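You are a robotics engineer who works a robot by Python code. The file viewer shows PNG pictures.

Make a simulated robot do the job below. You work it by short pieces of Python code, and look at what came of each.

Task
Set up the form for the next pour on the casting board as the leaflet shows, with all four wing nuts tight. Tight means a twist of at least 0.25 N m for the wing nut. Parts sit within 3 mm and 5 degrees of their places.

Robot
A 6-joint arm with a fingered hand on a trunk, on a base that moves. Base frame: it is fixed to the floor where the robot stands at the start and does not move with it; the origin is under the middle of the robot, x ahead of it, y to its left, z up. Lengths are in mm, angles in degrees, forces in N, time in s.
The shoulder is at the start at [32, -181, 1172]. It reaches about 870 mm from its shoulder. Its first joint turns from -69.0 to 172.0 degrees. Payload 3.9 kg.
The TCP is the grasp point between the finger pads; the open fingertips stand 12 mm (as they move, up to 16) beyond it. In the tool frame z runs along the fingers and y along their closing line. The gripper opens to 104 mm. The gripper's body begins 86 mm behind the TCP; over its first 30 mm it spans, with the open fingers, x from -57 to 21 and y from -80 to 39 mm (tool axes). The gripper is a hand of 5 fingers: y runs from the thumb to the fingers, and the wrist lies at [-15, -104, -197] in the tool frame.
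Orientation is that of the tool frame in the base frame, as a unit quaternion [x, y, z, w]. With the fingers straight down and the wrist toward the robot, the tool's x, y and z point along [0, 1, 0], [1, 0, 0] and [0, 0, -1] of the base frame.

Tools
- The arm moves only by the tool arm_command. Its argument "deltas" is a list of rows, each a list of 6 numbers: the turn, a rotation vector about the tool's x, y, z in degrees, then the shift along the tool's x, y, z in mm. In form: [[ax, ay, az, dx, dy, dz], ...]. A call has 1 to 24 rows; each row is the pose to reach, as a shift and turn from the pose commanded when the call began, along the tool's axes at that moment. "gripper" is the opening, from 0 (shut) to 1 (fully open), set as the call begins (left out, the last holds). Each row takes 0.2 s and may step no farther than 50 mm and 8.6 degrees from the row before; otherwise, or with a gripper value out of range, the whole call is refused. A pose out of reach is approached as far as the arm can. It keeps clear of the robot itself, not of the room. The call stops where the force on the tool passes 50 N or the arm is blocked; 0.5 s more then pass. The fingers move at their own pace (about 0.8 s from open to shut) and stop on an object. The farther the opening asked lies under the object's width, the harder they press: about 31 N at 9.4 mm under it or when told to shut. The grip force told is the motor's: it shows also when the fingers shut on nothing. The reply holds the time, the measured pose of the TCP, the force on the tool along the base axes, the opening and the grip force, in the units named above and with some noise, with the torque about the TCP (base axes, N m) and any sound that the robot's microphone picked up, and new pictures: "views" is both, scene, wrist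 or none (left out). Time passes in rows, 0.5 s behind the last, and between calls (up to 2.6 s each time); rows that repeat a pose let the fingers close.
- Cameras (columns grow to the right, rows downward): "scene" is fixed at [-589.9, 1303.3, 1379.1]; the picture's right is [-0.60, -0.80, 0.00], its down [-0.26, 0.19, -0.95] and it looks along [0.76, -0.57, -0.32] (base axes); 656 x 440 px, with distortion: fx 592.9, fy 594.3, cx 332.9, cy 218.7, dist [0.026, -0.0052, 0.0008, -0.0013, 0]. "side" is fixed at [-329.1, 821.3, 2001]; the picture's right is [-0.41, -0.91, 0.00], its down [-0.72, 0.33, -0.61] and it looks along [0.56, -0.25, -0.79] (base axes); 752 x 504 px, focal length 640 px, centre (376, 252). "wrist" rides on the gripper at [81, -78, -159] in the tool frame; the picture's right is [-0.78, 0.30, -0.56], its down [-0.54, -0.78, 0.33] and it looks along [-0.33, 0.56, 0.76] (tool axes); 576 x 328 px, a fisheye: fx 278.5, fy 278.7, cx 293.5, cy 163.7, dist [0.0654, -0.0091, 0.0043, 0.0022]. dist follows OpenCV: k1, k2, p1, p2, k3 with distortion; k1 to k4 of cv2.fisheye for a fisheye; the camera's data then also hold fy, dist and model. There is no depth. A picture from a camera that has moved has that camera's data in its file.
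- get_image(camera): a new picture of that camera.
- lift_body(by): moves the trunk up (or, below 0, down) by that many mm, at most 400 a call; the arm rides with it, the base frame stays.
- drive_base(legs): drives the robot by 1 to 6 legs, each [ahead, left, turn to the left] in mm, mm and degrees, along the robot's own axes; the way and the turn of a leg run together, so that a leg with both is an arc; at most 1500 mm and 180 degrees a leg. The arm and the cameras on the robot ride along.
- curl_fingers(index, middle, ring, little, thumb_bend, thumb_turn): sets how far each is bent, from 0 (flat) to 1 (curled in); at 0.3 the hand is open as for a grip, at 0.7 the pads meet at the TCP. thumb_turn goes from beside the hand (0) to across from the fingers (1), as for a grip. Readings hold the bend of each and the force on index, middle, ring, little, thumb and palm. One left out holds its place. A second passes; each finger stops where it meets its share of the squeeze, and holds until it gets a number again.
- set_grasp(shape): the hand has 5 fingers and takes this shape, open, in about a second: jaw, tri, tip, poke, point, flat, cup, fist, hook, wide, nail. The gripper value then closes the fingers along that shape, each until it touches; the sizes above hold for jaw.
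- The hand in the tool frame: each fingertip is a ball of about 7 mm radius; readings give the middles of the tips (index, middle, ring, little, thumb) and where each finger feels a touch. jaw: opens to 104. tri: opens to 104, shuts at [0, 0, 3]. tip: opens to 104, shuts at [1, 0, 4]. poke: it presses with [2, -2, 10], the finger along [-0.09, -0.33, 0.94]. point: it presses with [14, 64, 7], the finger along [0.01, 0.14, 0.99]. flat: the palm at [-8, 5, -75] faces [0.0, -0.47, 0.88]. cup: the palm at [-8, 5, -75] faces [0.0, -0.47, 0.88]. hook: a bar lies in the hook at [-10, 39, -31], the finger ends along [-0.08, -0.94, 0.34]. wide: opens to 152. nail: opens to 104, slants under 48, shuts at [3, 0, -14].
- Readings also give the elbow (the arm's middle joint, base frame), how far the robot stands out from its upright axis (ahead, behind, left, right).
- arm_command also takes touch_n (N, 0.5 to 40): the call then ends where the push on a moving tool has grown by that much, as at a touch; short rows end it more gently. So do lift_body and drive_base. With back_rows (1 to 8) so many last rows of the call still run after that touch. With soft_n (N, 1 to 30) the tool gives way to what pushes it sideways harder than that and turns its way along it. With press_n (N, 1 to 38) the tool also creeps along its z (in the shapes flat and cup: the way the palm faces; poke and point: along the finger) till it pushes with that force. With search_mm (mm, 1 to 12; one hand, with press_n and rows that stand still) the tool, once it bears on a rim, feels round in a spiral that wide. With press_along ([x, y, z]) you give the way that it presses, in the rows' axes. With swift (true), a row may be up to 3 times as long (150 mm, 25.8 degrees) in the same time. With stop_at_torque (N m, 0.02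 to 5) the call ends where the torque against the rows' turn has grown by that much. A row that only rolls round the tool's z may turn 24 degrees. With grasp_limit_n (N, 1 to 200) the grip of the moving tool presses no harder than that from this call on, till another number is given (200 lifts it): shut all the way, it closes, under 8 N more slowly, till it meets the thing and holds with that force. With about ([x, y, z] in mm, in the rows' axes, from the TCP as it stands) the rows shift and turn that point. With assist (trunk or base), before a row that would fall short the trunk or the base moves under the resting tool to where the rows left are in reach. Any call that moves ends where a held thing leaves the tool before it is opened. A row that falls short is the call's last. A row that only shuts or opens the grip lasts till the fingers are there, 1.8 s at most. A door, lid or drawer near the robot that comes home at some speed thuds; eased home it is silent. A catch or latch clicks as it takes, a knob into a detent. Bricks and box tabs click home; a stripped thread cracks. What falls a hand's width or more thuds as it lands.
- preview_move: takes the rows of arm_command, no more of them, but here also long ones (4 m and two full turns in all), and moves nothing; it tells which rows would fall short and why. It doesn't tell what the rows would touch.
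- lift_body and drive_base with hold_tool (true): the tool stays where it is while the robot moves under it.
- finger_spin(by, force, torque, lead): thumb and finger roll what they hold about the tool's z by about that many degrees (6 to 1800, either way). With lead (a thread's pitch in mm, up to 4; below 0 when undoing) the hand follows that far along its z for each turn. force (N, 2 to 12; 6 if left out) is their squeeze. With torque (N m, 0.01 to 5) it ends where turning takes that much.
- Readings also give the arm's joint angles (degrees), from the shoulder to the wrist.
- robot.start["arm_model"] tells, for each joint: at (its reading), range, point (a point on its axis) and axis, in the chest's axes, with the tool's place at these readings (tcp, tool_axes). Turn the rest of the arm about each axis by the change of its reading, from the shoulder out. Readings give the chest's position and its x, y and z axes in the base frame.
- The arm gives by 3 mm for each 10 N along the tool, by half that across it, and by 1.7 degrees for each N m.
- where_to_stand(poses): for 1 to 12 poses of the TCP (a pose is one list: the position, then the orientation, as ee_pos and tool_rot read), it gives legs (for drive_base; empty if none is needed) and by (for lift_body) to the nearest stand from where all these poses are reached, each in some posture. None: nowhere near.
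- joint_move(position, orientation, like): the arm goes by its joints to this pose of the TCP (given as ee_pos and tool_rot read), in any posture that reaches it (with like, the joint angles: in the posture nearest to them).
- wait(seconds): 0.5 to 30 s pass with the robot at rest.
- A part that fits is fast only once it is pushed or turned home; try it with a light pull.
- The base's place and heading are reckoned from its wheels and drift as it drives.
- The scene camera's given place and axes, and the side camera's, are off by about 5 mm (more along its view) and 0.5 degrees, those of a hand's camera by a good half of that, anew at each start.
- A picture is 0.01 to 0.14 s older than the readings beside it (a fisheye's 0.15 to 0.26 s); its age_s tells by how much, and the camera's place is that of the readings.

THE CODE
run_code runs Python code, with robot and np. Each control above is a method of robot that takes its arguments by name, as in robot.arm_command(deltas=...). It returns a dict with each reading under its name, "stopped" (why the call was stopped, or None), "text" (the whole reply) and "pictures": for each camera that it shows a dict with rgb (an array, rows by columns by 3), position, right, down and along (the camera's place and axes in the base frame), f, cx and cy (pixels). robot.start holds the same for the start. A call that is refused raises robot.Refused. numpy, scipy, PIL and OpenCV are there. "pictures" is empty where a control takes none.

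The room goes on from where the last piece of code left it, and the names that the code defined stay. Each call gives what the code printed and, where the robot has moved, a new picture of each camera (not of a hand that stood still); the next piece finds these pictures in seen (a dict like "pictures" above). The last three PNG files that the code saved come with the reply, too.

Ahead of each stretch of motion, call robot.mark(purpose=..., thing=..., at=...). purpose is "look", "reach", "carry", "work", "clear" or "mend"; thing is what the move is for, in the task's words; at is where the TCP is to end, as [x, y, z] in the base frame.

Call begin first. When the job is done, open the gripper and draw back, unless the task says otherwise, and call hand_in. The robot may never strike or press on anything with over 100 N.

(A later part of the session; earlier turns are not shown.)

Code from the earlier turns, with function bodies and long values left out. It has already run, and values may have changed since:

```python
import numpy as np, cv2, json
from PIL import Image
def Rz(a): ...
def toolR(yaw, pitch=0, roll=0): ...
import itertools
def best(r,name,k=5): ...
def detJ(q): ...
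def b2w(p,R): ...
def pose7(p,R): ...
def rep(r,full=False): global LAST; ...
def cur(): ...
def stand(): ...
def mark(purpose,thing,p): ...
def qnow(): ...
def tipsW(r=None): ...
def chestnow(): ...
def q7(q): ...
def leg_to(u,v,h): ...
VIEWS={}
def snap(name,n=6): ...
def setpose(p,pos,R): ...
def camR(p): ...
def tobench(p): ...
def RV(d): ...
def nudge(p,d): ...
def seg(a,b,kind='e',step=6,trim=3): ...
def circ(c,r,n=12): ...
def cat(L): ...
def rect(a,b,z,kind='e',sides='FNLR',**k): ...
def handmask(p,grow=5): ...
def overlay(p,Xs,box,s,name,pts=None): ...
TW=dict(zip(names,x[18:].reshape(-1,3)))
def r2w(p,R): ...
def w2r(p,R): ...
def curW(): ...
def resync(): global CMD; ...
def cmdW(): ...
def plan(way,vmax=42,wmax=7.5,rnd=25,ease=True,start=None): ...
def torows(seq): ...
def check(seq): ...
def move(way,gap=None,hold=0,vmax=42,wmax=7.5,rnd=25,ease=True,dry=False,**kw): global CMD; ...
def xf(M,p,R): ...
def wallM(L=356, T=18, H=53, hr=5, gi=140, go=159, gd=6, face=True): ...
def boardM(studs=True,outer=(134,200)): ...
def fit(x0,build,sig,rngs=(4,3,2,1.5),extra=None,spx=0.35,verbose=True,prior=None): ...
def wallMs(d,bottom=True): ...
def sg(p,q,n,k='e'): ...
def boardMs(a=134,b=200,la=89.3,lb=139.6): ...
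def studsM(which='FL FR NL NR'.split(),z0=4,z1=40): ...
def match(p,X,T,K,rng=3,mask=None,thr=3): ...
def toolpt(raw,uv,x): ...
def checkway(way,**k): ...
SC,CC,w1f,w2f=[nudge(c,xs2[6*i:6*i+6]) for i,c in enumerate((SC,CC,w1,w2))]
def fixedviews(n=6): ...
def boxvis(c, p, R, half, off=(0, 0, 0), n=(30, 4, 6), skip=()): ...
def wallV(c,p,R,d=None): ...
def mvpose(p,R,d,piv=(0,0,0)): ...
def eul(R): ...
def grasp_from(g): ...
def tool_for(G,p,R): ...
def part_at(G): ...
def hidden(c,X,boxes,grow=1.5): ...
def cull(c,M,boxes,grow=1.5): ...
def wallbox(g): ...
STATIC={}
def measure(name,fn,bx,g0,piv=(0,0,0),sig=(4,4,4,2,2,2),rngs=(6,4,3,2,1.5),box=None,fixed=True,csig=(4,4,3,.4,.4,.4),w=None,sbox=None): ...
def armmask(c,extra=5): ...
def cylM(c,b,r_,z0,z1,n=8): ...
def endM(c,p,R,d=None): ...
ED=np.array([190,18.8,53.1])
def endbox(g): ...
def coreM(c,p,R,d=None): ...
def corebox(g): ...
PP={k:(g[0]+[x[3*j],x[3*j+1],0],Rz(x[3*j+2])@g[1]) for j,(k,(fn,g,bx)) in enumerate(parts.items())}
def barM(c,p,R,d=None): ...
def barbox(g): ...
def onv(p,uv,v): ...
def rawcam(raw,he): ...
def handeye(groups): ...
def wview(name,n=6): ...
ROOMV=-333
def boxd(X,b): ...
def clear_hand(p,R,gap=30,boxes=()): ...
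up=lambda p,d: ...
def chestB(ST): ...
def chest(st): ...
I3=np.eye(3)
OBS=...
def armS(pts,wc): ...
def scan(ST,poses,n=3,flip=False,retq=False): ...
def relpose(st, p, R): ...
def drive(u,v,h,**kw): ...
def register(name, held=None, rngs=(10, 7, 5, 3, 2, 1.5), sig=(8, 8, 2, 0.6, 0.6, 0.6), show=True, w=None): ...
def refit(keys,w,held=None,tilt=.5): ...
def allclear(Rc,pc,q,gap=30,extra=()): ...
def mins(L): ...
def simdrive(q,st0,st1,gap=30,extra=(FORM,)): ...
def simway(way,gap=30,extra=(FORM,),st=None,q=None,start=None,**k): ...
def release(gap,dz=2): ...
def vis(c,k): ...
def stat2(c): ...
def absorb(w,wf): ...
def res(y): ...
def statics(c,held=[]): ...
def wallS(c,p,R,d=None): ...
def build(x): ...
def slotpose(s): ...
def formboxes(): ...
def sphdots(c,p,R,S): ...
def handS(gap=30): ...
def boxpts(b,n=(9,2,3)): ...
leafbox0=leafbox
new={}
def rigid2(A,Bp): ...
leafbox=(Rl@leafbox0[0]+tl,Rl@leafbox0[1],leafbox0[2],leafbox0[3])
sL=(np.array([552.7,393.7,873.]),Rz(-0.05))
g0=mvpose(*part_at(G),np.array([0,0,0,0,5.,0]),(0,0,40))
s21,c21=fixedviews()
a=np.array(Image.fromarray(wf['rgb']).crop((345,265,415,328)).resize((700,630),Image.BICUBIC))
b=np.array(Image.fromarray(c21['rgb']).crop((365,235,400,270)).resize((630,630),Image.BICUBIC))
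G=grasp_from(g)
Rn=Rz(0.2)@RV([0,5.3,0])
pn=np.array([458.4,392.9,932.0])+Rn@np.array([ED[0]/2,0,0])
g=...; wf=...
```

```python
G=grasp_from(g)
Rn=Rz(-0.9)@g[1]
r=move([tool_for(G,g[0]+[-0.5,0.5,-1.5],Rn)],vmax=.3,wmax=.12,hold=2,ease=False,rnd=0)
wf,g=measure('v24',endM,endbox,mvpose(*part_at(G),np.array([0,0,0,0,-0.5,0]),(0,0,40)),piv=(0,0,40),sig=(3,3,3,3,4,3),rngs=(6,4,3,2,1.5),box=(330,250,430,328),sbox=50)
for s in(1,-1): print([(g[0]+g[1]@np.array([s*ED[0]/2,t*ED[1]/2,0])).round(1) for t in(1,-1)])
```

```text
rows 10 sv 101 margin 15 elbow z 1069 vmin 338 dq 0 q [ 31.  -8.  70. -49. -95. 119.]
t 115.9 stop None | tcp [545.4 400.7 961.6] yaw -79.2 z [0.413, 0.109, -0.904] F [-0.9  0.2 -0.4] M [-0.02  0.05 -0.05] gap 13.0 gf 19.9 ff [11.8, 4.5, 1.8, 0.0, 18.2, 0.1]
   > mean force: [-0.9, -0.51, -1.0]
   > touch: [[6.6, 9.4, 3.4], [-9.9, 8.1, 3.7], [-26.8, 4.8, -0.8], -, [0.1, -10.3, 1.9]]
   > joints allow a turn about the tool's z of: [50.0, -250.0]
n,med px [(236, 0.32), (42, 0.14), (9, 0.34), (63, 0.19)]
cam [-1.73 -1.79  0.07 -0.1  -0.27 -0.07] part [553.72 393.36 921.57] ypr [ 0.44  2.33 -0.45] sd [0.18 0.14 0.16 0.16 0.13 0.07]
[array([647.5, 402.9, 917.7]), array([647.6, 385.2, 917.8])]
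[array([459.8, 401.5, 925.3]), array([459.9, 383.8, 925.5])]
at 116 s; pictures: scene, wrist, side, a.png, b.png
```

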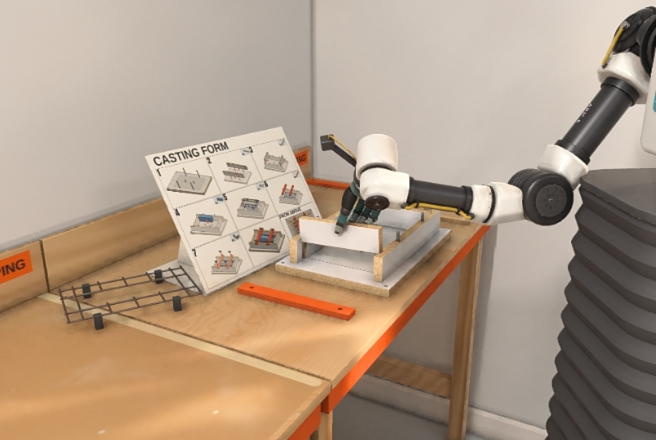

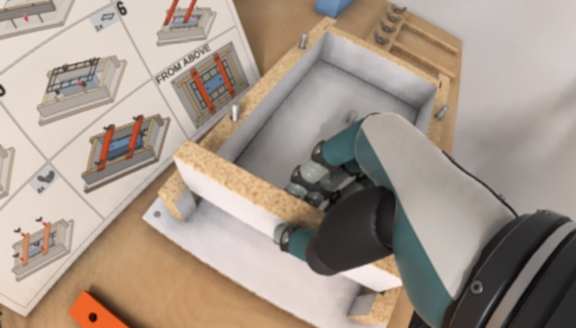

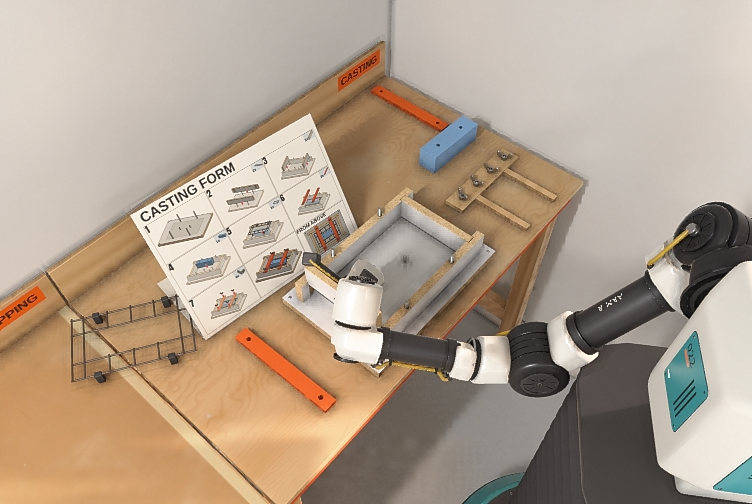

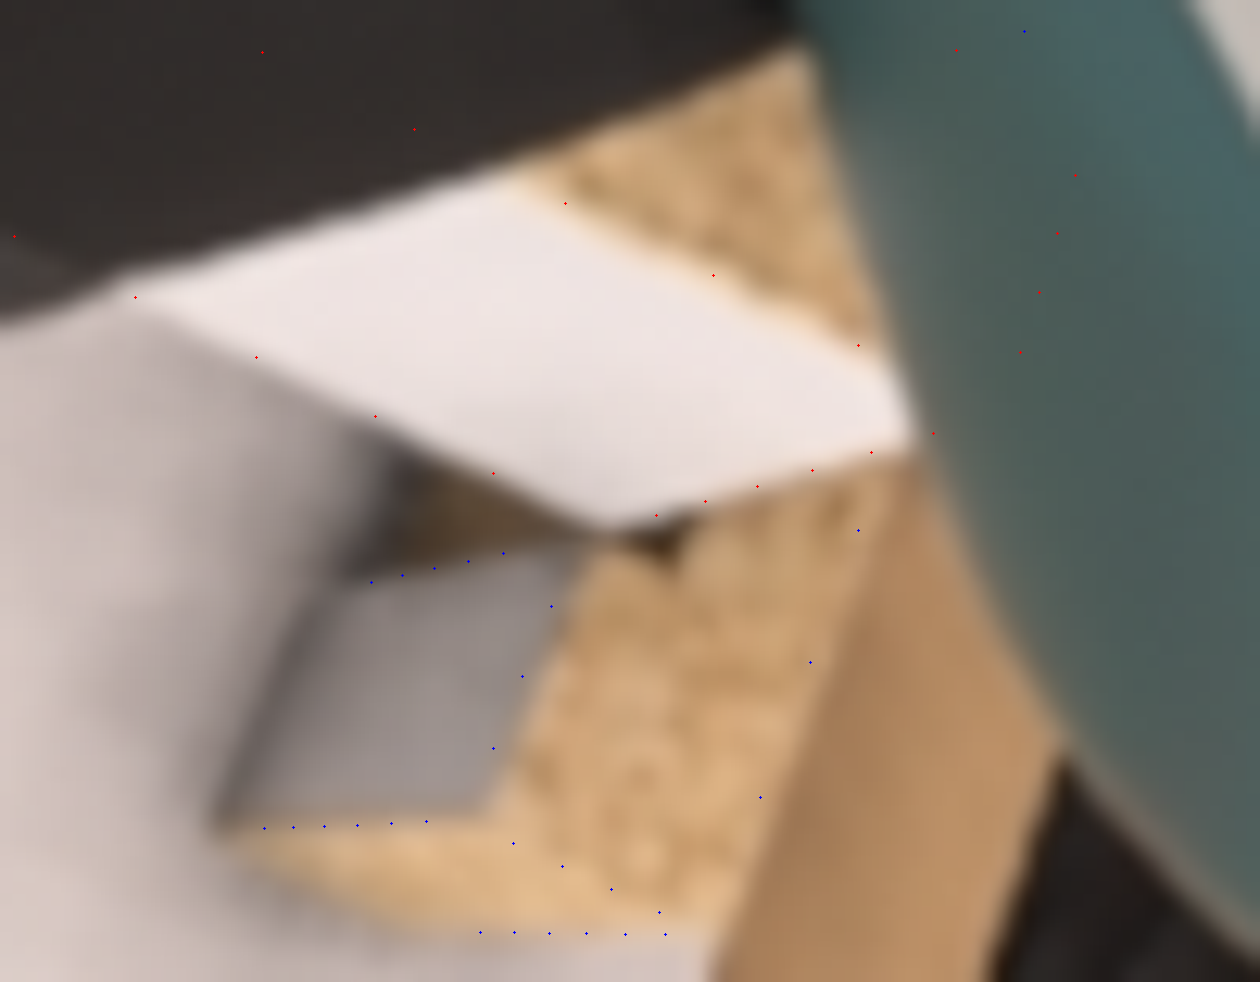

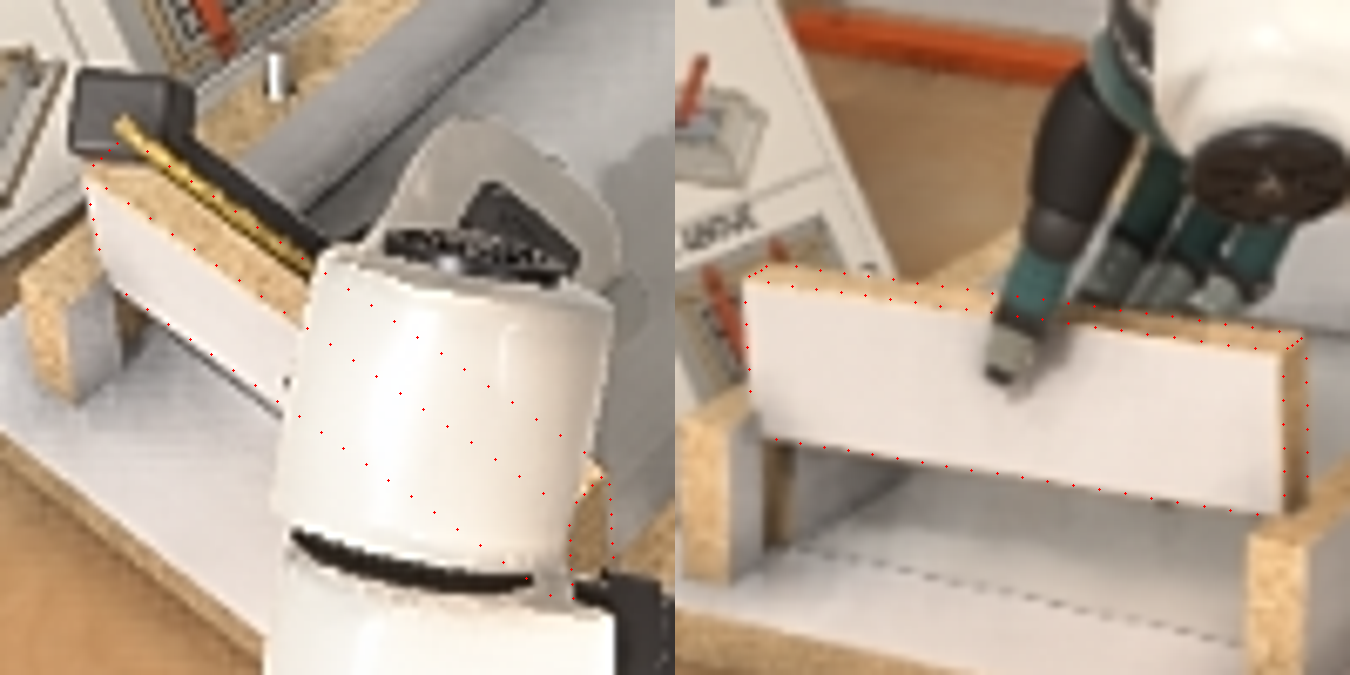

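```python
G=grasp_from(g); sL=(np.array([552.2,393.2,873.]),Rz(0.15))
r=move([tool_for(G,up(sL[0],43),sL[1]@RV([0,1,0]))],vmax=1.5,wmax=.4,hold=2,rnd=0,ease=False,touch_n=3)
wf,g=measure('v25',endM,endbox,part_at(G),piv=(0,0,40),sig=(3,3,3,3,4,3),rngs=(6,4,3,2,1.5),box=(330,250,430,328),sbox=50)
for s in(1,-1): print([(g[0]+g[1]@np.array([s*ED[0]/2,t*ED[1]/2,0])).round(1) for t in(1,-1)])
```

```text
rows 7 sv 101 margin 14 elbow z 1065 vmin 337 dq 1 q [ 29.  -9.  71. -50. -93. 120.]
t 117.5 stop None | tcp [543.1 402.6 956.9] yaw -79.8 z [0.441, 0.116, -0.89] F [ 0.1  0.3 -1.2] M [-0.   -0.01 -0.03] gap 12.6 gf 20.0 ff [11.7, 4.0, 2.1, 0.0, 17.6, 0.1]
   > mean force: [0.47, 0.3, -1.59]
   > touch: [[5.8, 10.6, 3.8], [-10.9, 8.1, 4.7], [-26.6, 5.7, 0.3], -, [-0.4, -10.5, 2.8]]
   > joints allow a turn about the tool's z of: [50.0, -250.0]
n,med px [(237, 0.33), (39, 0.2), (12, 0.1), (60, 0.18)]
cam [-0.14  0.23 -0.52 -0.05 -0.1  -0.28] part [553.59 393.59 916.49] ypr [ 0.51  0.18 -0.17] sd [0.18 0.15 0.16 0.16 0.14 0.08]
[array([647.4, 403.3, 916.2]), array([647.6, 385.6, 916.2])]
[array([459.6, 401.6, 916.8]), array([459.7, 383.9, 916.8])]
at 118 s; pictures: scene, wrist, side, a.png, b.png
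```

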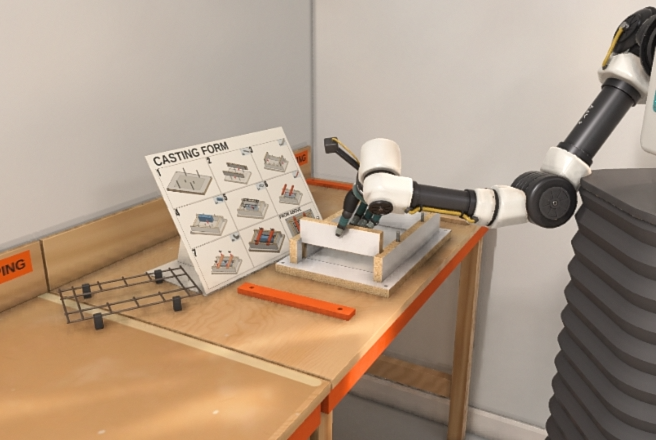

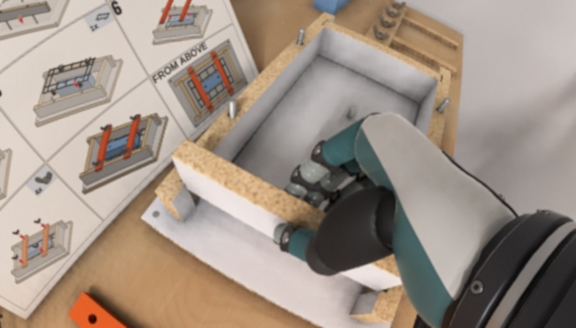

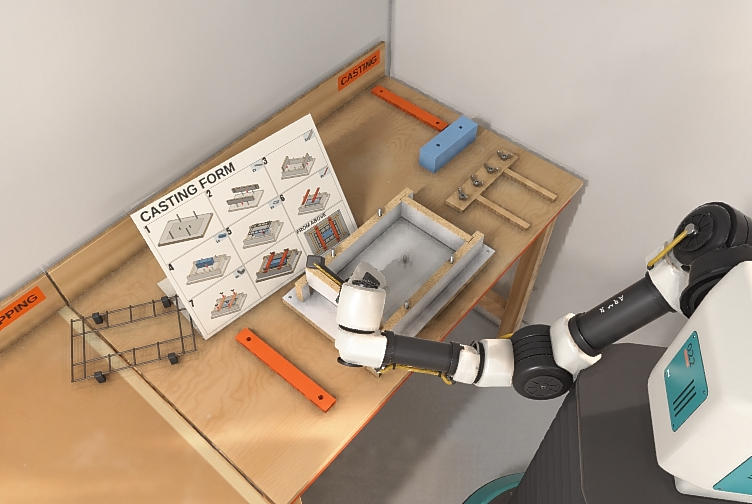

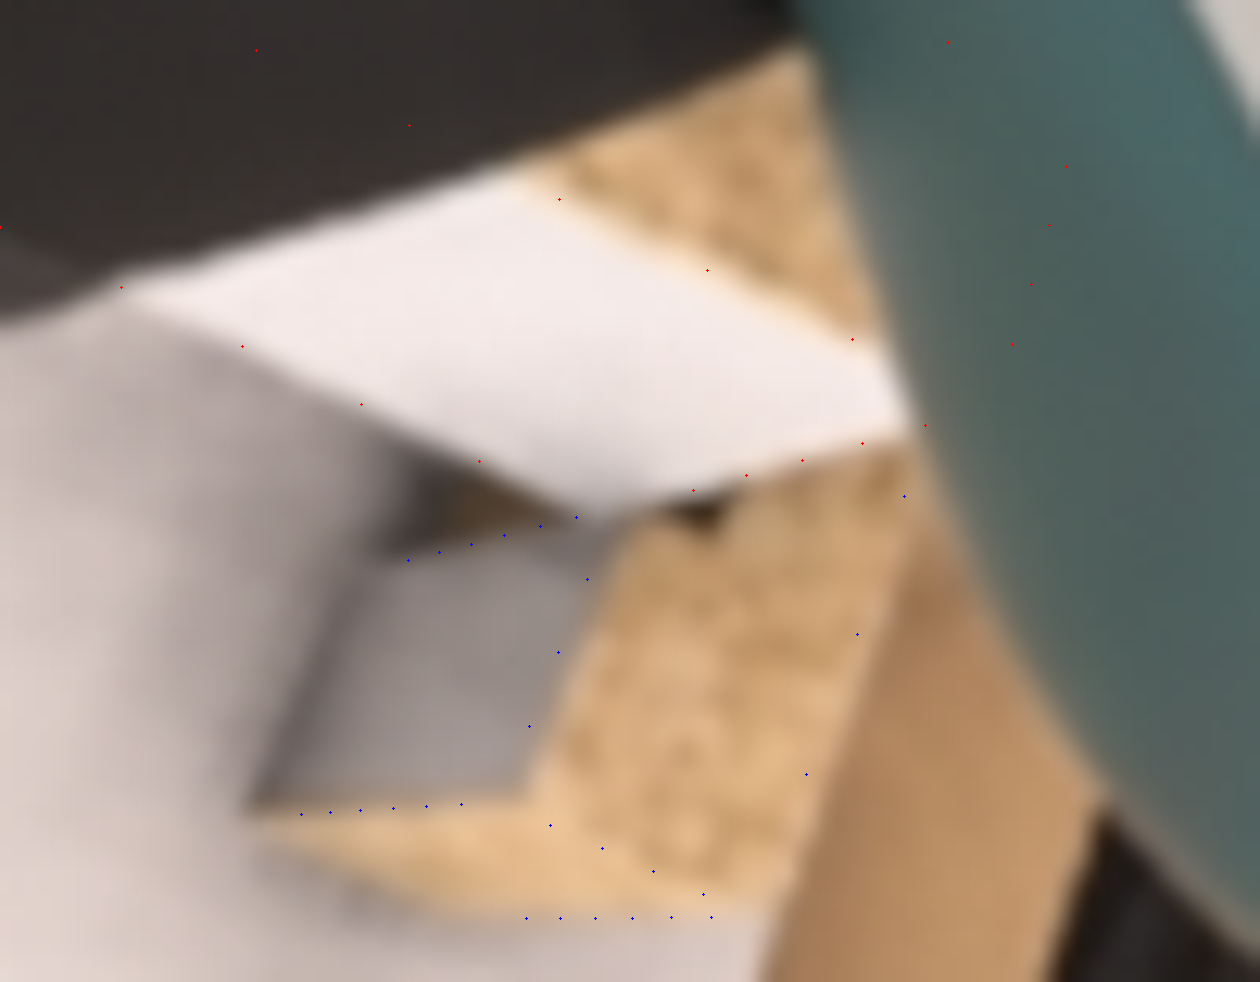

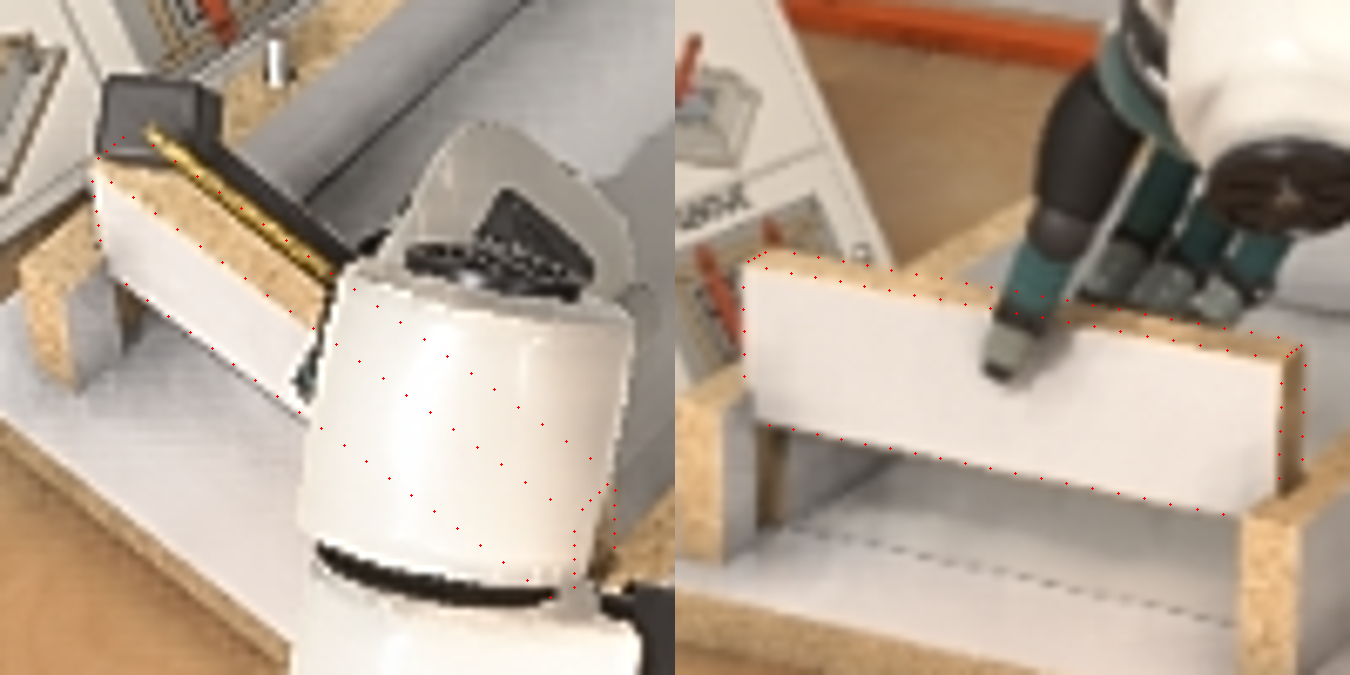

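```python
G=grasp_from(g); sL=(np.array([553,393.5,873.]),Rz(0.4))
mark('carry','left end wall',tool_for(G,*sL)[0])
r=move([tool_for(G,up(sL[0],-2.5),sL[1])],vmax=5,ease=False,touch_n=5)
print(part_at(G)[0])
wf,g=measure('v26',endM,endbox,sL,piv=(0,0,40),rngs=(4,3,2,1.5),box=(80,100,460,328),sbox=50)
```

```text
rows 10 sv 94 margin 14 elbow z 1060 vmin 330 dq 1 q [ 28.  -8.  64. -50. -88. 126.]
t 120.3 stop stopped in row 10: the force on the tool changed by as much as was asked; the commanded pose now lies on the row's line, as far along as the tool got | tcp [542.9 400.5 912.8] yaw -79.8 z [0.436, 0.116, -0.893] F [ 0.7 -0.4  0.4] M [-0.01  0.05 -0.05] gap 13.1 gf 19.7 ff [11.8, 4.7, 2.3, 0.1, 18.7, 0.0]
   > touch: [[6.7, 10.5, 4.5], [-10.1, 8.2, 3.6], [-27.3, 6.1, -0.3], -, [0.3, -10.1, 1.9]]
   > joints allow a turn about the tool's z of: [50.0, -280.0]
   > stopped in row 10: the force on the tool changed by as much as was asked; the commanded pose now lies on the row's line, as far along as the tool got
[554.01 392.99 872.44]
n,med px [(211, 0.26), (28, 0.18), (6, 0.03), (39, 0.41)]
cam [-2.19  0.59 -1.38  0.19 -0.31 -0.13] part [552.75 394.16 875.47] ypr [ 0.42  0.38 -0.78] sd [4.   0.18 0.25 0.17 0.26 0.14]
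at 120 s; pictures: scene, wrist, side, a.png, b.png
```

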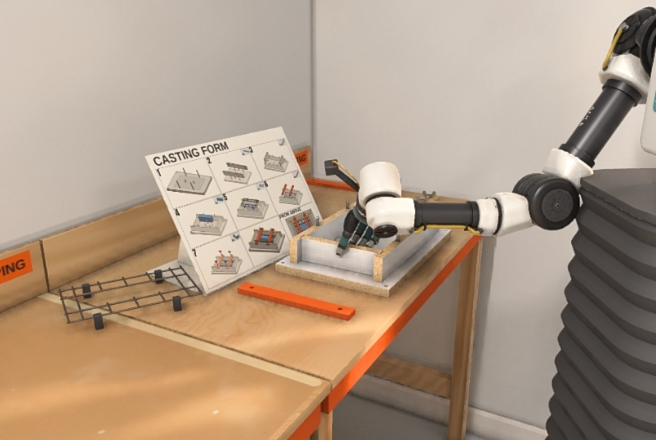

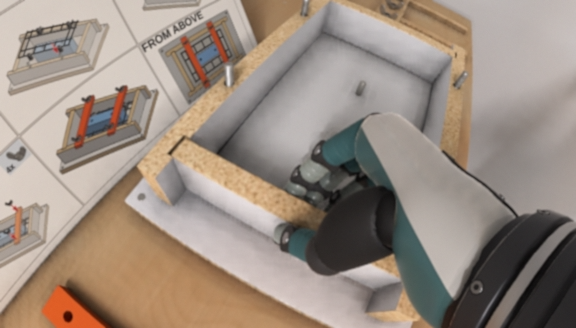

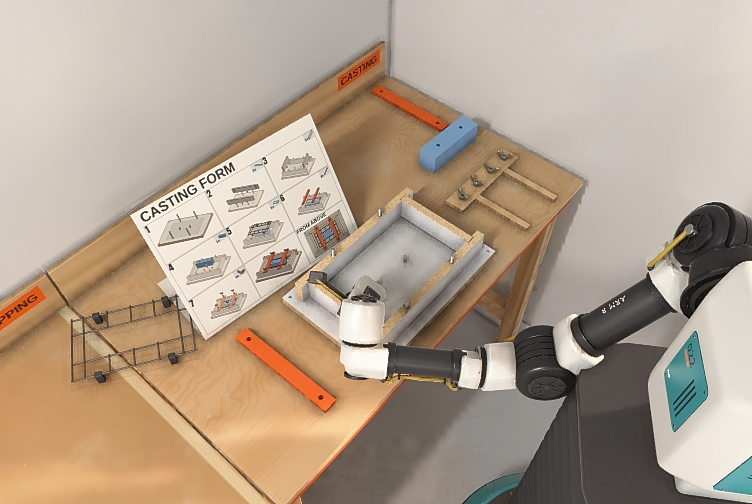

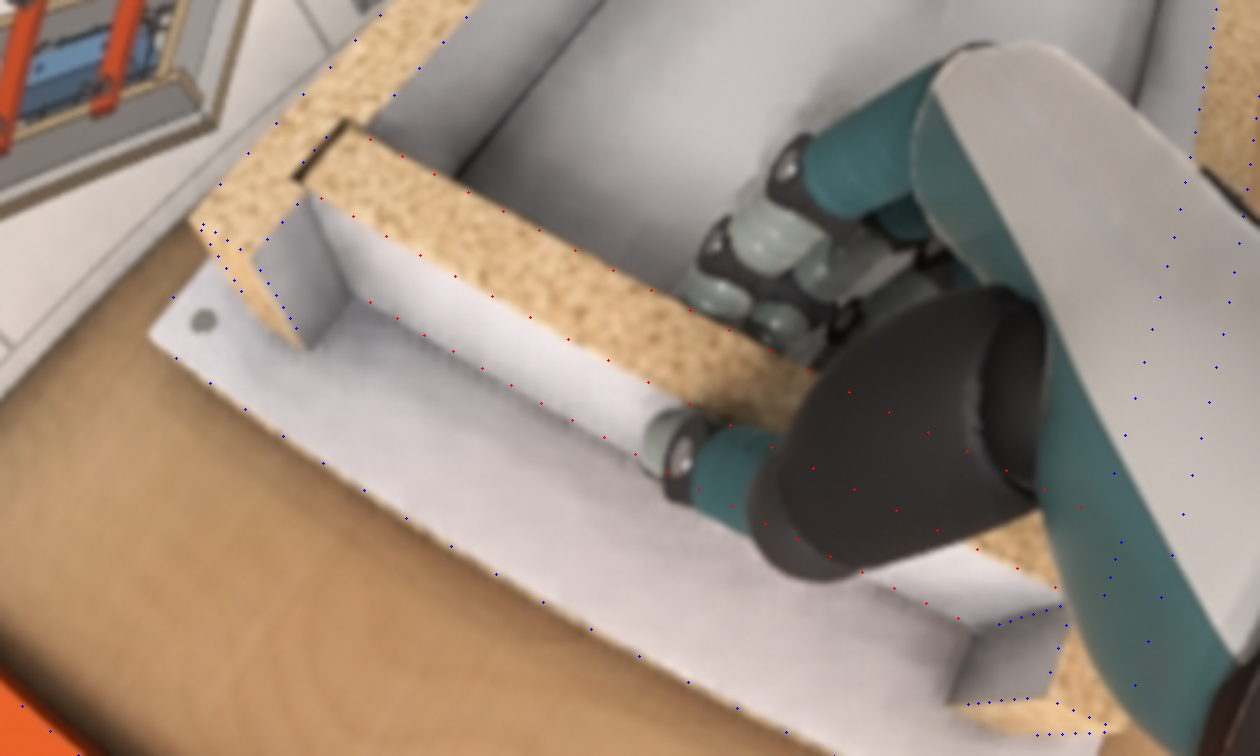

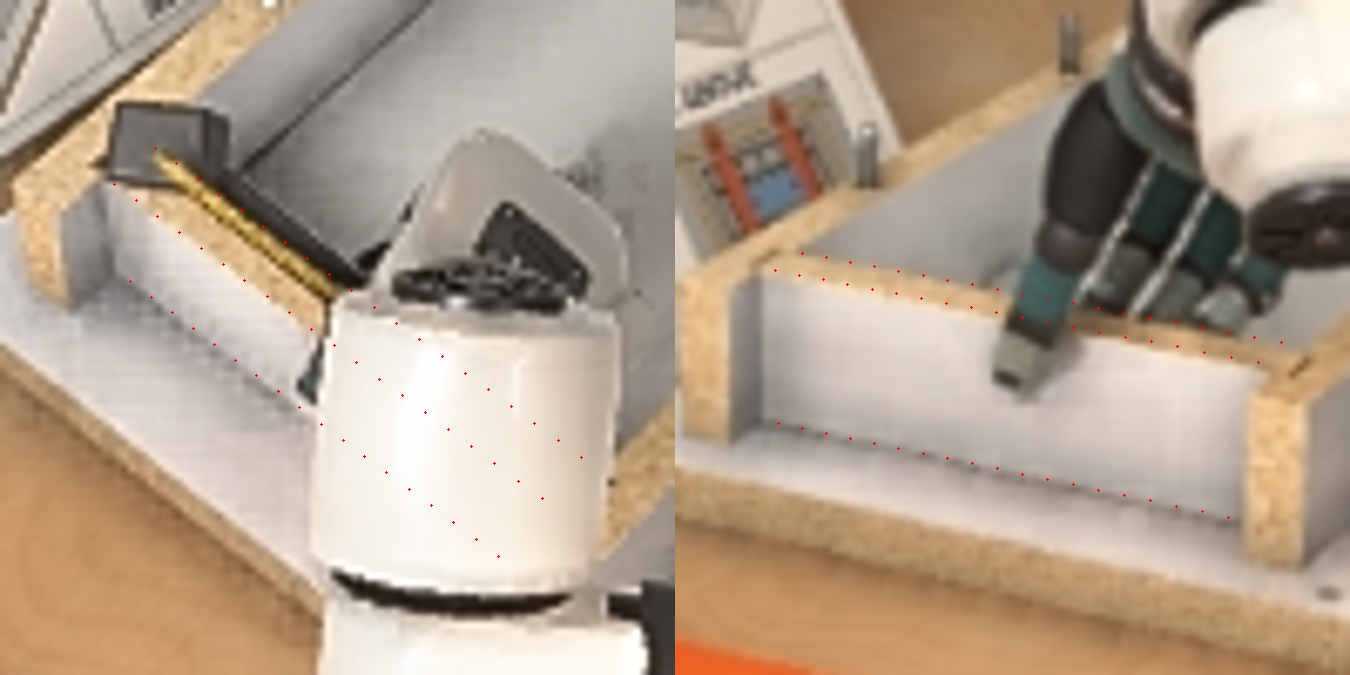

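```python
STATIC['eL']=(endM,sL,endbox)
# mesh model: local x long, y short; long wires at y=+-ya, +-yb; full cross wires at x=+-xa,+-xb; short ones at 0,+-xc
def meshM(c,p,R,d=None):
    ya,yb,xa,xb,xc,h,dh=MD if d is None else d; S=[]
    for s in(1,-1):
        S+=[sg((-xa,s*ya,h),(xa,s*ya,h),23,'d'),sg((-xa,s*yb,h),(xa,s*yb,h),23,'d'),sg((s*xa,-ya,h+dh),(s*xa,ya,h+dh),13,'d'),sg((s*xb,-ya,h+dh),(s*xb,ya,h+dh),13,'d')]
        S+=[sg((x_,s*yb,h+dh),(x_,s*ya,h+dh),4,'d') for x_ in(-xc,0,xc)]
    return cat(S)
MD=np.array([69,35,117,97,49,22,3.])
m0=(np.array([802,466,855.]),Rz(91.7)); vs=[SC,CC,VIEWS['v1'],VIEWS['v2'],VIEWS['v4']]
def build(x):
    g=(m0[0]+[x[7],x[8],0],Rz(x[9])@m0[1]); return [(c,xf(meshM(c,*g,x[:7]),*g)) for c in vs[:4]]
x,sd=fit(np.concatenate([MD,[0,0,0]]),build,[2,2,2,3,3,3,2,3,3,1],rngs=(3,2,1.5)); print(x,sd); MD=x[:7]; m0=(m0[0]+[x[7],x[8],0],Rz(x[9])@m0[1])
for k in('ch1','ch2','ch3','ch4'): print((TW[k]-m0[0])@m0[1])
overlay(VIEWS['v1'],[(xf(meshM(None,*m0),*m0)[0],(255,0,0))],(10,0,240,155),5.5,'a.png')
chs=np.array([new[k] for k in('ch_a','ch_b','ch_c','ch_d')]); Rm,tm,th=rigid2(np.array([TW[k] for k in('ch2','ch1','ch3','ch4')]),chs); mesh=(Rm@m0[0]+tm,Rm@m0[1])
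s27,c27=fixedviews()
x,sd=fit(np.zeros(3),lambda y:[(c,xf(meshM(c,*mesh),mesh[0]+[y[0],y[1],0],Rz(y[2])@mesh[1])) for c in(s27,c27)],[3,3,1],rngs=(2,1.5)); mesh=(mesh[0]+[x[0],x[1],0],Rz(x[2])@mesh[1]); print(mesh[0],eul(mesh[1]))
overlay(s27,[(xf(meshM(None,*mesh),*mesh)[0],(255,0,0))],(60,270,220,395),7,'b.png')
GR=np.array(list(itertools.product((100,125),range(25,301,25),range(10,56,5),[0,-80,-160,-240])),float)
lb=OBS[-1]
for pt in(0,10,15,20,25):
    R=toolR(-88,pt,0); best(scan(GR,[([878,-220,863],R),([860,-215,930],R)]),'bar2 %d'%pt,3)
    S=handS(40); print('     leaflet if put back',round((boxd(S[:,:3]@R.T+[878,-220,863],leafbox0)-S[:,3]).min()))
```

```text
n,med px [(165, 0.18), (167, 0.13), (155, 0.19), (98, 0.22)]
[ 70.05  34.06 117.12  94.09  47.05  23.01   2.16   1.87  -0.74   0.49] [0.08 0.06 0.11 0.1  0.12 0.14 0.19 0.09 0.09 0.04]
[-67.94 -67.05  27.43]
[ 70.17 -67.91  26.28]
[-68.92  71.5   26.13]
[69.53 70.42 26.11]
n,med px [(159, 0.26), (163, 0.11)]
[844.51 706.71 855.  ] [57.85  0.    0.  ]
bar2 0 67
    [ 125.  100.   35. -160.] sv34 mg8 cl58
    [ 125.  125.   40. -160.] sv33 mg7 cl56
    [ 125.   75.   25. -240.] sv35 mg7 cl35
     leaflet if put back -25
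bar2 10 178
    [ 125.  100.   30. -160.] sv55 mg11 cl47
    [ 125.   25.   25. -160.] sv54 mg11 cl51
    [ 125.   50.   25. -160.] sv54 mg12 cl51
     leaflet if put back -9
bar2 15 228
    [ 125.   75.   25. -160.] sv64 mg14 cl37
    [ 125.  100.   25. -160.] sv62 mg15 cl39
    [125.  25.  40. -80.] sv61 mg13 cl60
     leaflet if put back -3
bar2 20 267
    [125.  25.  35. -80.] sv69 mg17 cl52
    [125.  50.  35. -80.] sv67 mg19 cl52
    [125.  75.  35. -80.] sv65 mg20 cl53
     leaflet if put back -1
bar2 25 277
    [125.  50.  30. -80.] sv72 mg24 cl44
    [125.  25.  30. -80.] sv73 mg23 cl43
    [125.  50.  35. -80.] sv73 mg21 cl43
     leaflet if put back -8
at 120 s; pictures: a.png, b.png
```

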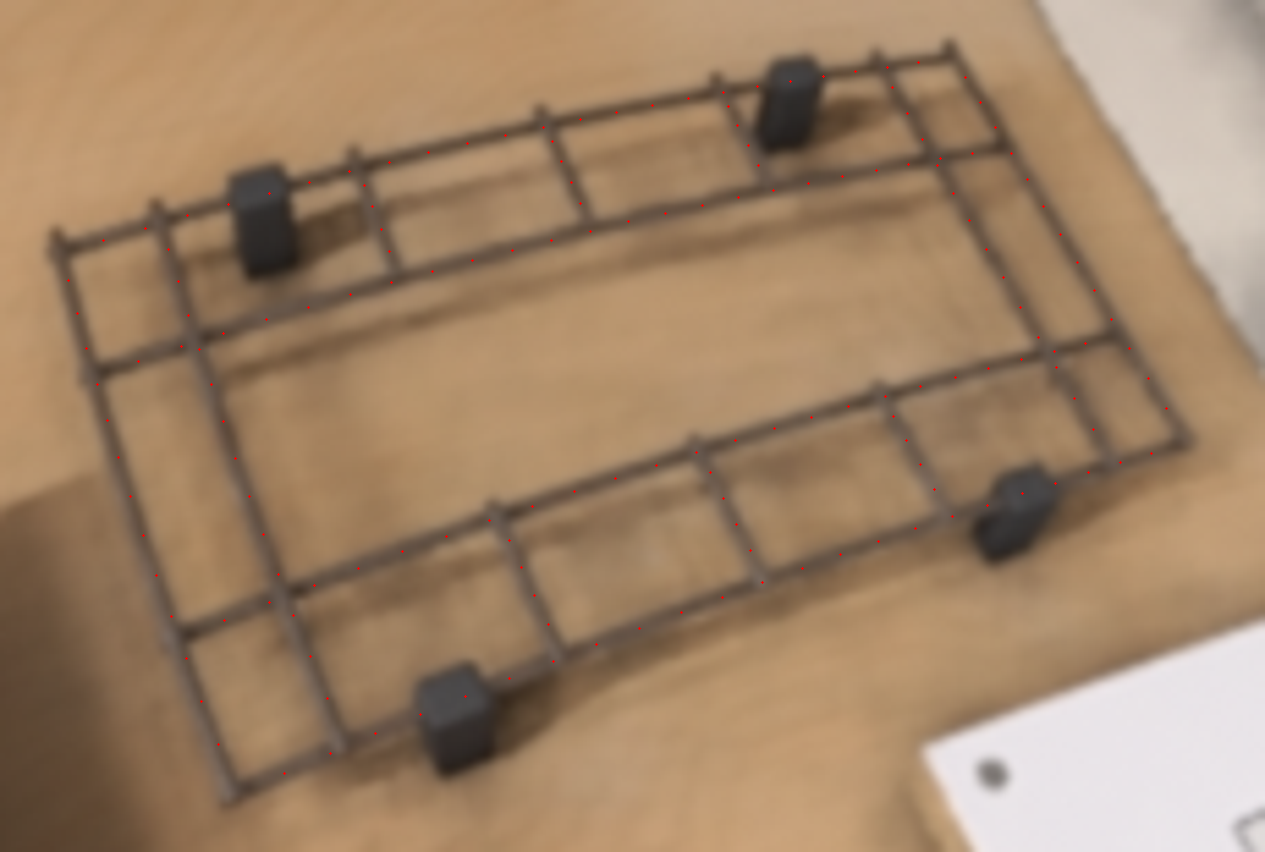

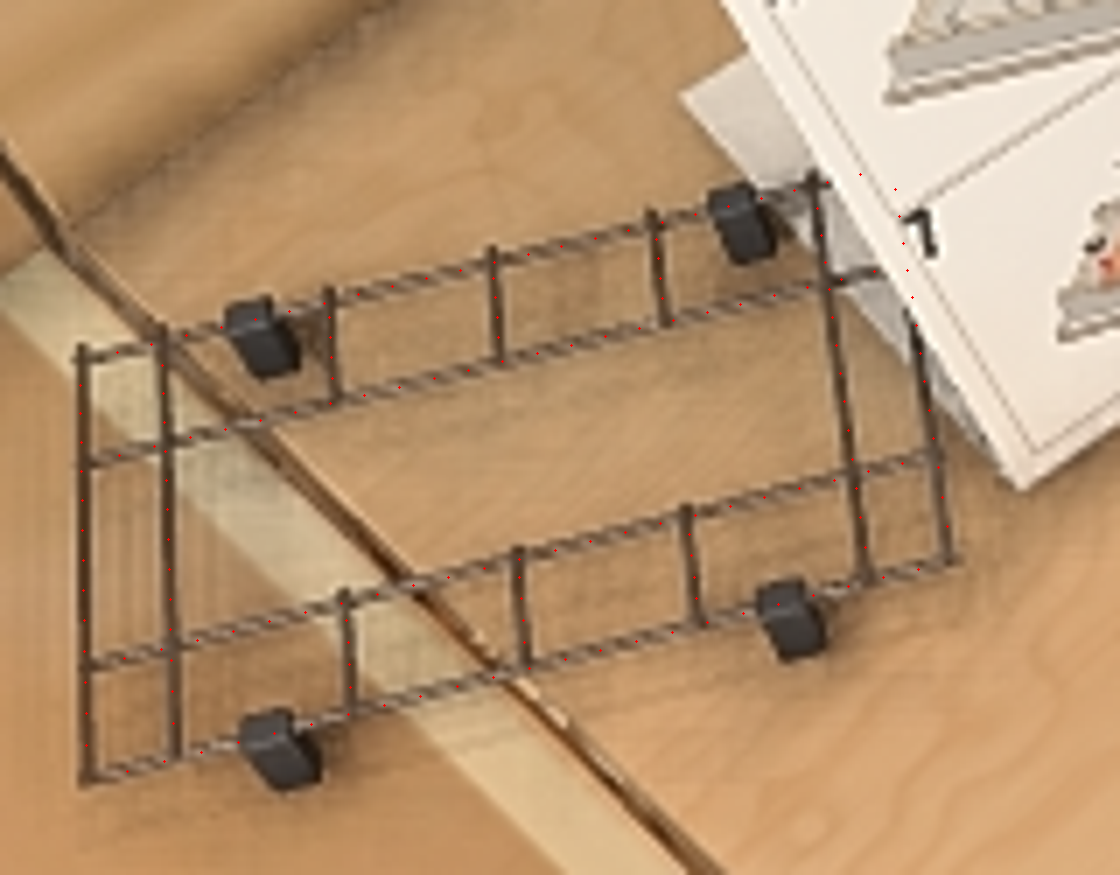

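```python
HELD=None   # points of the held part in the tool frame
def setheld(G,box):
    global HELD
    HELD=None if G is None else boxpts(box((G[0],G[1])),(25,5,3))
_clear0=clear_hand
def clear_hand(p,R,gap=30,boxes=()):
    o=_clear0(p,R,gap,boxes)
    if HELD is not None:
        X=HELD@R.T+p; o['H:leaf']=round(float(boxd(X,leafbox).min())); o['H:room']=round(float(X[:,1].min()-ROOMV))
        for k,b in boxes: o['H:'+k]=round(float(boxd(X,b).min()))
    return o
stC=(-40,115,32,0); Rcore=toolR(1)
pre=([690,-140,985],Rcore); car=relpose(stC,*pre); print(car[0],np.degrees(np.arctan2(car[1][1,1],car[1][0,1])))
p,R=cmdW()
way=[(p+[0,0,62],R),(p+[15,-60,95],Rz(15)@R),car]
m,q=simway(way,66,[x for x in formboxes() if x[0]!='eL']); print(m); print(simdrive(q,stand(),stC,66))
print(simway([([700,-157,935],Rcore),([700,-157,890],Rcore)],66,[],stC,q,w2r(*pre)))
```

```text
[668.22 105.45 984.83] 2.599999209772631
{'leaf': 66, 'room': 371, 'table': 47, 'far': 51, 'near': 33, 'eR': 50, 'sFL': 75, 'sFR': 34, 'sNL': 32, 'sNR': 130, 'armroom': 310, 'arm': 83, 'sv': 69, 'mg': 15, 'err': 0}
({'leaf': 70, 'room': 133, 'table': 122, 'form': 30, 'armroom': 80, 'arm': 136}, 'umax -40 vmin 115')
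({'leaf': 281, 'room': 112, 'table': 23, 'armroom': 71, 'arm': 140, 'sv': 62, 'mg': 51, 'err': 0}, array([ 21.51,  40.68,  58.51,  29.48, -50.62,  13.37]))
at 120 s; pictures: none, as the robot has not moved
```

```python
mark('clear','left end wall',p+[0,0,62])
r=release(30,1)
mark('reach','blue core',[700,-157,890])
r=move(way[:1],vmax=30,ease=False)
r=move(way[1:],gap=68,vmax=40,rnd=25)
if r['stopped'] is None:
    r=drive(*stC[:3])
    r=move([([700,-157,945],Rcore)],vmax=25,hold=2)
    wf=register('v27'); print(curW()[0],cmdW()[0],r['fingertips'])
```

```text
rows 1 sv 94 margin 15 elbow z 1061 vmin 330 dq 1 q [ 28.  -8.  65. -49. -88. 126.]
t 121.5 stop None | tcp [542.8 400.3 915.9] yaw -79.6 z [0.437, 0.117, -0.892] F [-0.6  0.1  0.8] M [-0.03 -0.01  0.  ] gap 30.5 gf 0.1 ff [0.1, 0.1, 0.1, 0.1, 0.1, 0.0]
   > joints allow a turn about the tool's z of: [50.0, -280.0]
rows 3 sv 98 margin 14 elbow z 1062 vmin 333 dq 3 q [ 30.  -9.  73. -50. -96. 118.]
t 122.7 stop None | tcp [542.6 400.8 976. ] yaw -79.6 z [0.437, 0.117, -0.892] F [ 0.3 -0.3  0.1] M [-0.03 -0.02 -0.04] gap 30.1 gf 0.1 ff [0.1, 0.0, 0.0, 0.0, 0.0, 0.0]
   > joints allow a turn about the tool's z of: [40.0, -240.0]
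rows 13 sv 69 margin 17 elbow z 1043 vmin 49 dq 11 q [ 20.  47.  76.  31. -66.  22.]
t 126.5 stop None | tcp [663.4 116.5 982.6] yaw 3.3 z [0.007, 0.0, -1.0] F [ 0.6  0.1 -0.3] M [-0.05 -0.02  0.01] gap 66.4 gf 0.0 ff [0.0, 0.0, 0.0, 0.1, 0.0, 0.0]
   > joints allow a turn about the tool's z of: [90.0, -60.0]
t 129.5 stop None | tcp [ 682.9 -131.7  983.1] yaw 1.7 z [0.007, 0.004, -1.0] F [-0.  -0.1  0.1] M [-0.02  0.01  0.  ] gap 66.4 gf 0.1 ff [0.1, 0.0, 0.1, 0.0, 0.0, 0.0]
stand [-49.45 115.78  31.7 ]
rows 5 sv 66 margin 51 elbow z 1128 vmin -183 dq 6 q [ 24.  43.  64.  30. -59.  15.]
t 130.8 stop None | tcp [ 700.  -146.9  942.5] yaw 1.8 z [-0.004, -0.001, -1.0] F [ 0.8  0.3 -0.2] M [ 0.   -0.01 -0.03] gap 66.4 gf 0.0 ff [0.1, 0.1, 0.0, 0.0, 0.1, 0.0]
   > mean force: [-0.15, -0.11, -0.22]
   > joints allow a turn about the tool's z of: [80.0, -40.0]
n,med px [(106, 0.11)]
reg: tcp shift [-0.2 -1.3 -0.2] rot [-0.14  0.12 -0.14] OFF [ 6.6  -9.35  2.23] [-0.04 -0.04 -0.89]
[ 700.5  -158.44  945.09] [ 699.78 -158.35  944.78] [[6.2, 40.7, 3.5], [-11.6, 41.0, 3.9], [-27.9, 40.8, 0.9], [-41.8, 42.0, -11.8], [0.1, -42.5, 3.1]]
at 131 s; pictures: scene, wrist, side, a.png
```

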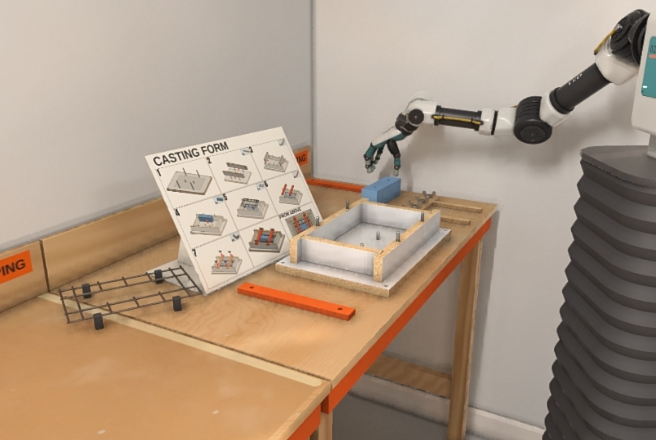

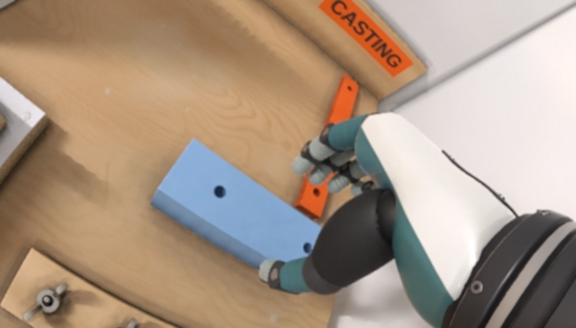

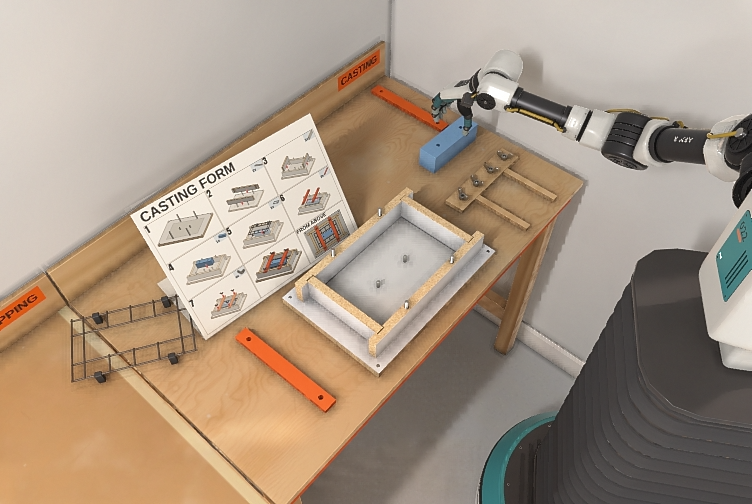

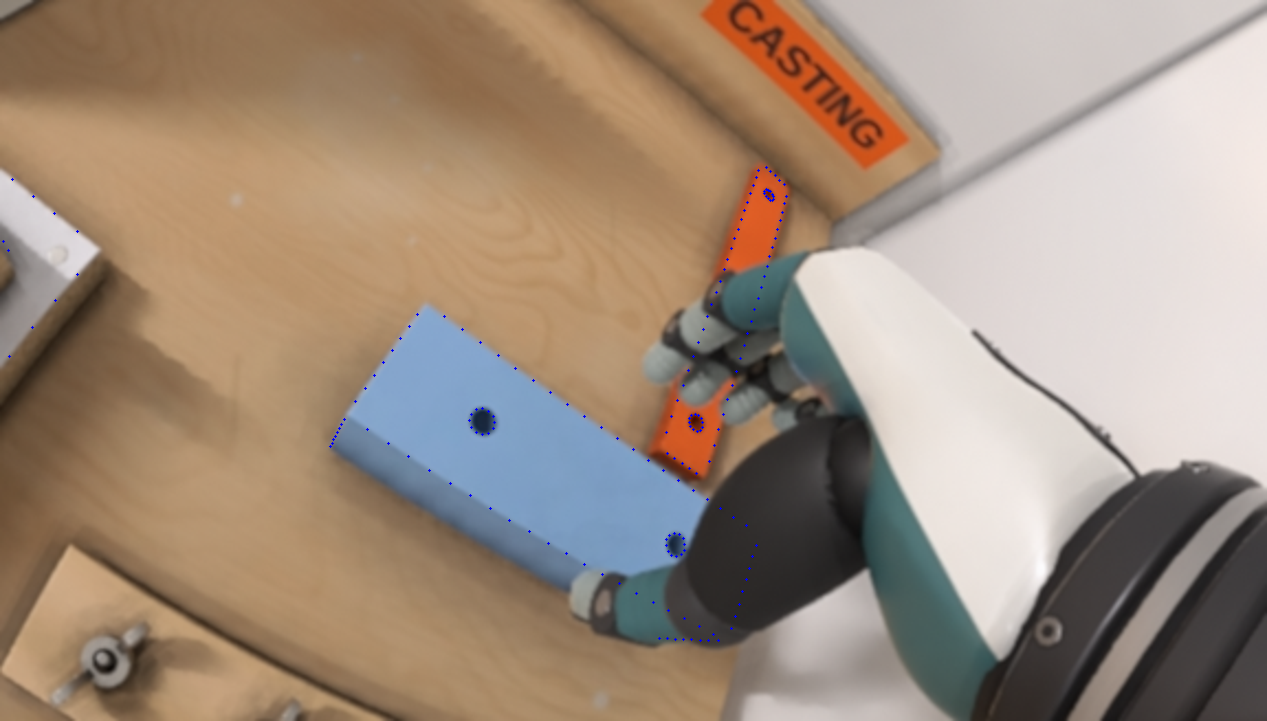

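```python
r=move([([700.3,-155,889.5],Rcore)],vmax=22,ease=True)
r=rep(robot.arm_command(deltas=[[0]*6],gripper=0,grasp_limit_n=20))
del STATIC['core']; OBS[2]=(np.array([0,0,0.]),I3,(1,1,1),(0,0,0))
G=grasp_from((PP['core'][0],Rz(87))); setheld(G,corebox)
coreP=(np.array([552,245,873.]),Rz(90))
mark('carry','blue core',tool_for(G,*coreP)[0])
p,R=cmdW()
way=[(p+[-3,3,45],R),tool_for(G,[610,-70,950],Rz(88)),tool_for(G,[556,90,952],Rz(90)),tool_for(G,[552,245,950],Rz(90)),tool_for(G,[552,245,905],Rz(90))]
print(simway(way,50,formboxes()+[('nuts',OBS[3])]))
move(way,dry=True,vmax=36,rnd=22)
```

```text
rows 4 sv 59 margin 52 elbow z 1118 vmin -159 dq 4 q [ 27.  39.  54.  28. -50.  11.]
t 132.5 stop None | tcp [ 701.2 -142.4  885. ] yaw 1.8 z [-0.004, -0.001, -1.0] F [-0.2  0.2  0.3] M [ 0.02 -0.02  0.01] gap 66.4 gf 0.0 ff [0.0, 0.0, 0.1, 0.0, 0.1, 0.1]
   > joints allow a turn about the tool's z of: [60.0, -30.0]
t 134.2 stop None | tcp [ 701.2 -142.8  887.1] yaw 1.8 z [-0.004, -0.001, -1.0] F [ 0.3 -0.3  0.3] M [-0.    0.01 -0.03] gap 42.2 gf 19.4 ff [10.0, 5.5, 2.6, 0.0, 18.1, 0.0]
   > mean force: [0.19, 0.14, 0.02]
   > touch: [[5.9, 25.0, 3.8], [-11.3, 23.6, 4.1], [-27.9, 22.1, -0.1], -, [0.6, -25.9, 3.2]]
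   > joints allow a turn about the tool's z of: [60.0, -30.0]
({'leaf': 121, 'room': 115, 'table': 31, 'far': 46, 'near': 46, 'eR': 48, 'eL': 123, 'sFL': 74, 'sFR': 58, 'sNL': 80, 'sNR': 66, 'nuts': 56, 'H:leaf': 119, 'H:room': 91, 'H:far': 32, 'H:near': 65, 'H:eR': 25, 'H:eL': 55, 'H:sFL': 70, 'H:sFR': 60, 'H:sNL': 70, 'H:sNR': 70, 'H:nuts': 43, 'armroom': 61, 'arm': 110, 'sv': 61, 'mg': 11, 'err': 0}, array([ 27.13, -11.62,  78.6 , -28.67, -73.34,  29.27]))
rows 16 sv 64 margin 11 elbow z 1035 vmin -199 dq 11 q [ 27. -12.  79. -29. -73.  29.]
every row is in reach
fingertips at the last pose, as now bent (base frame): [[409.0, 482.0, 933.0], [417.0, 466.0, 933.0], [424.0, 451.0, 937.0], [445.0, 446.0, 949.0], [360.0, 447.0, 934.0]]
at 134 s; pictures: scene, wrist, side
```

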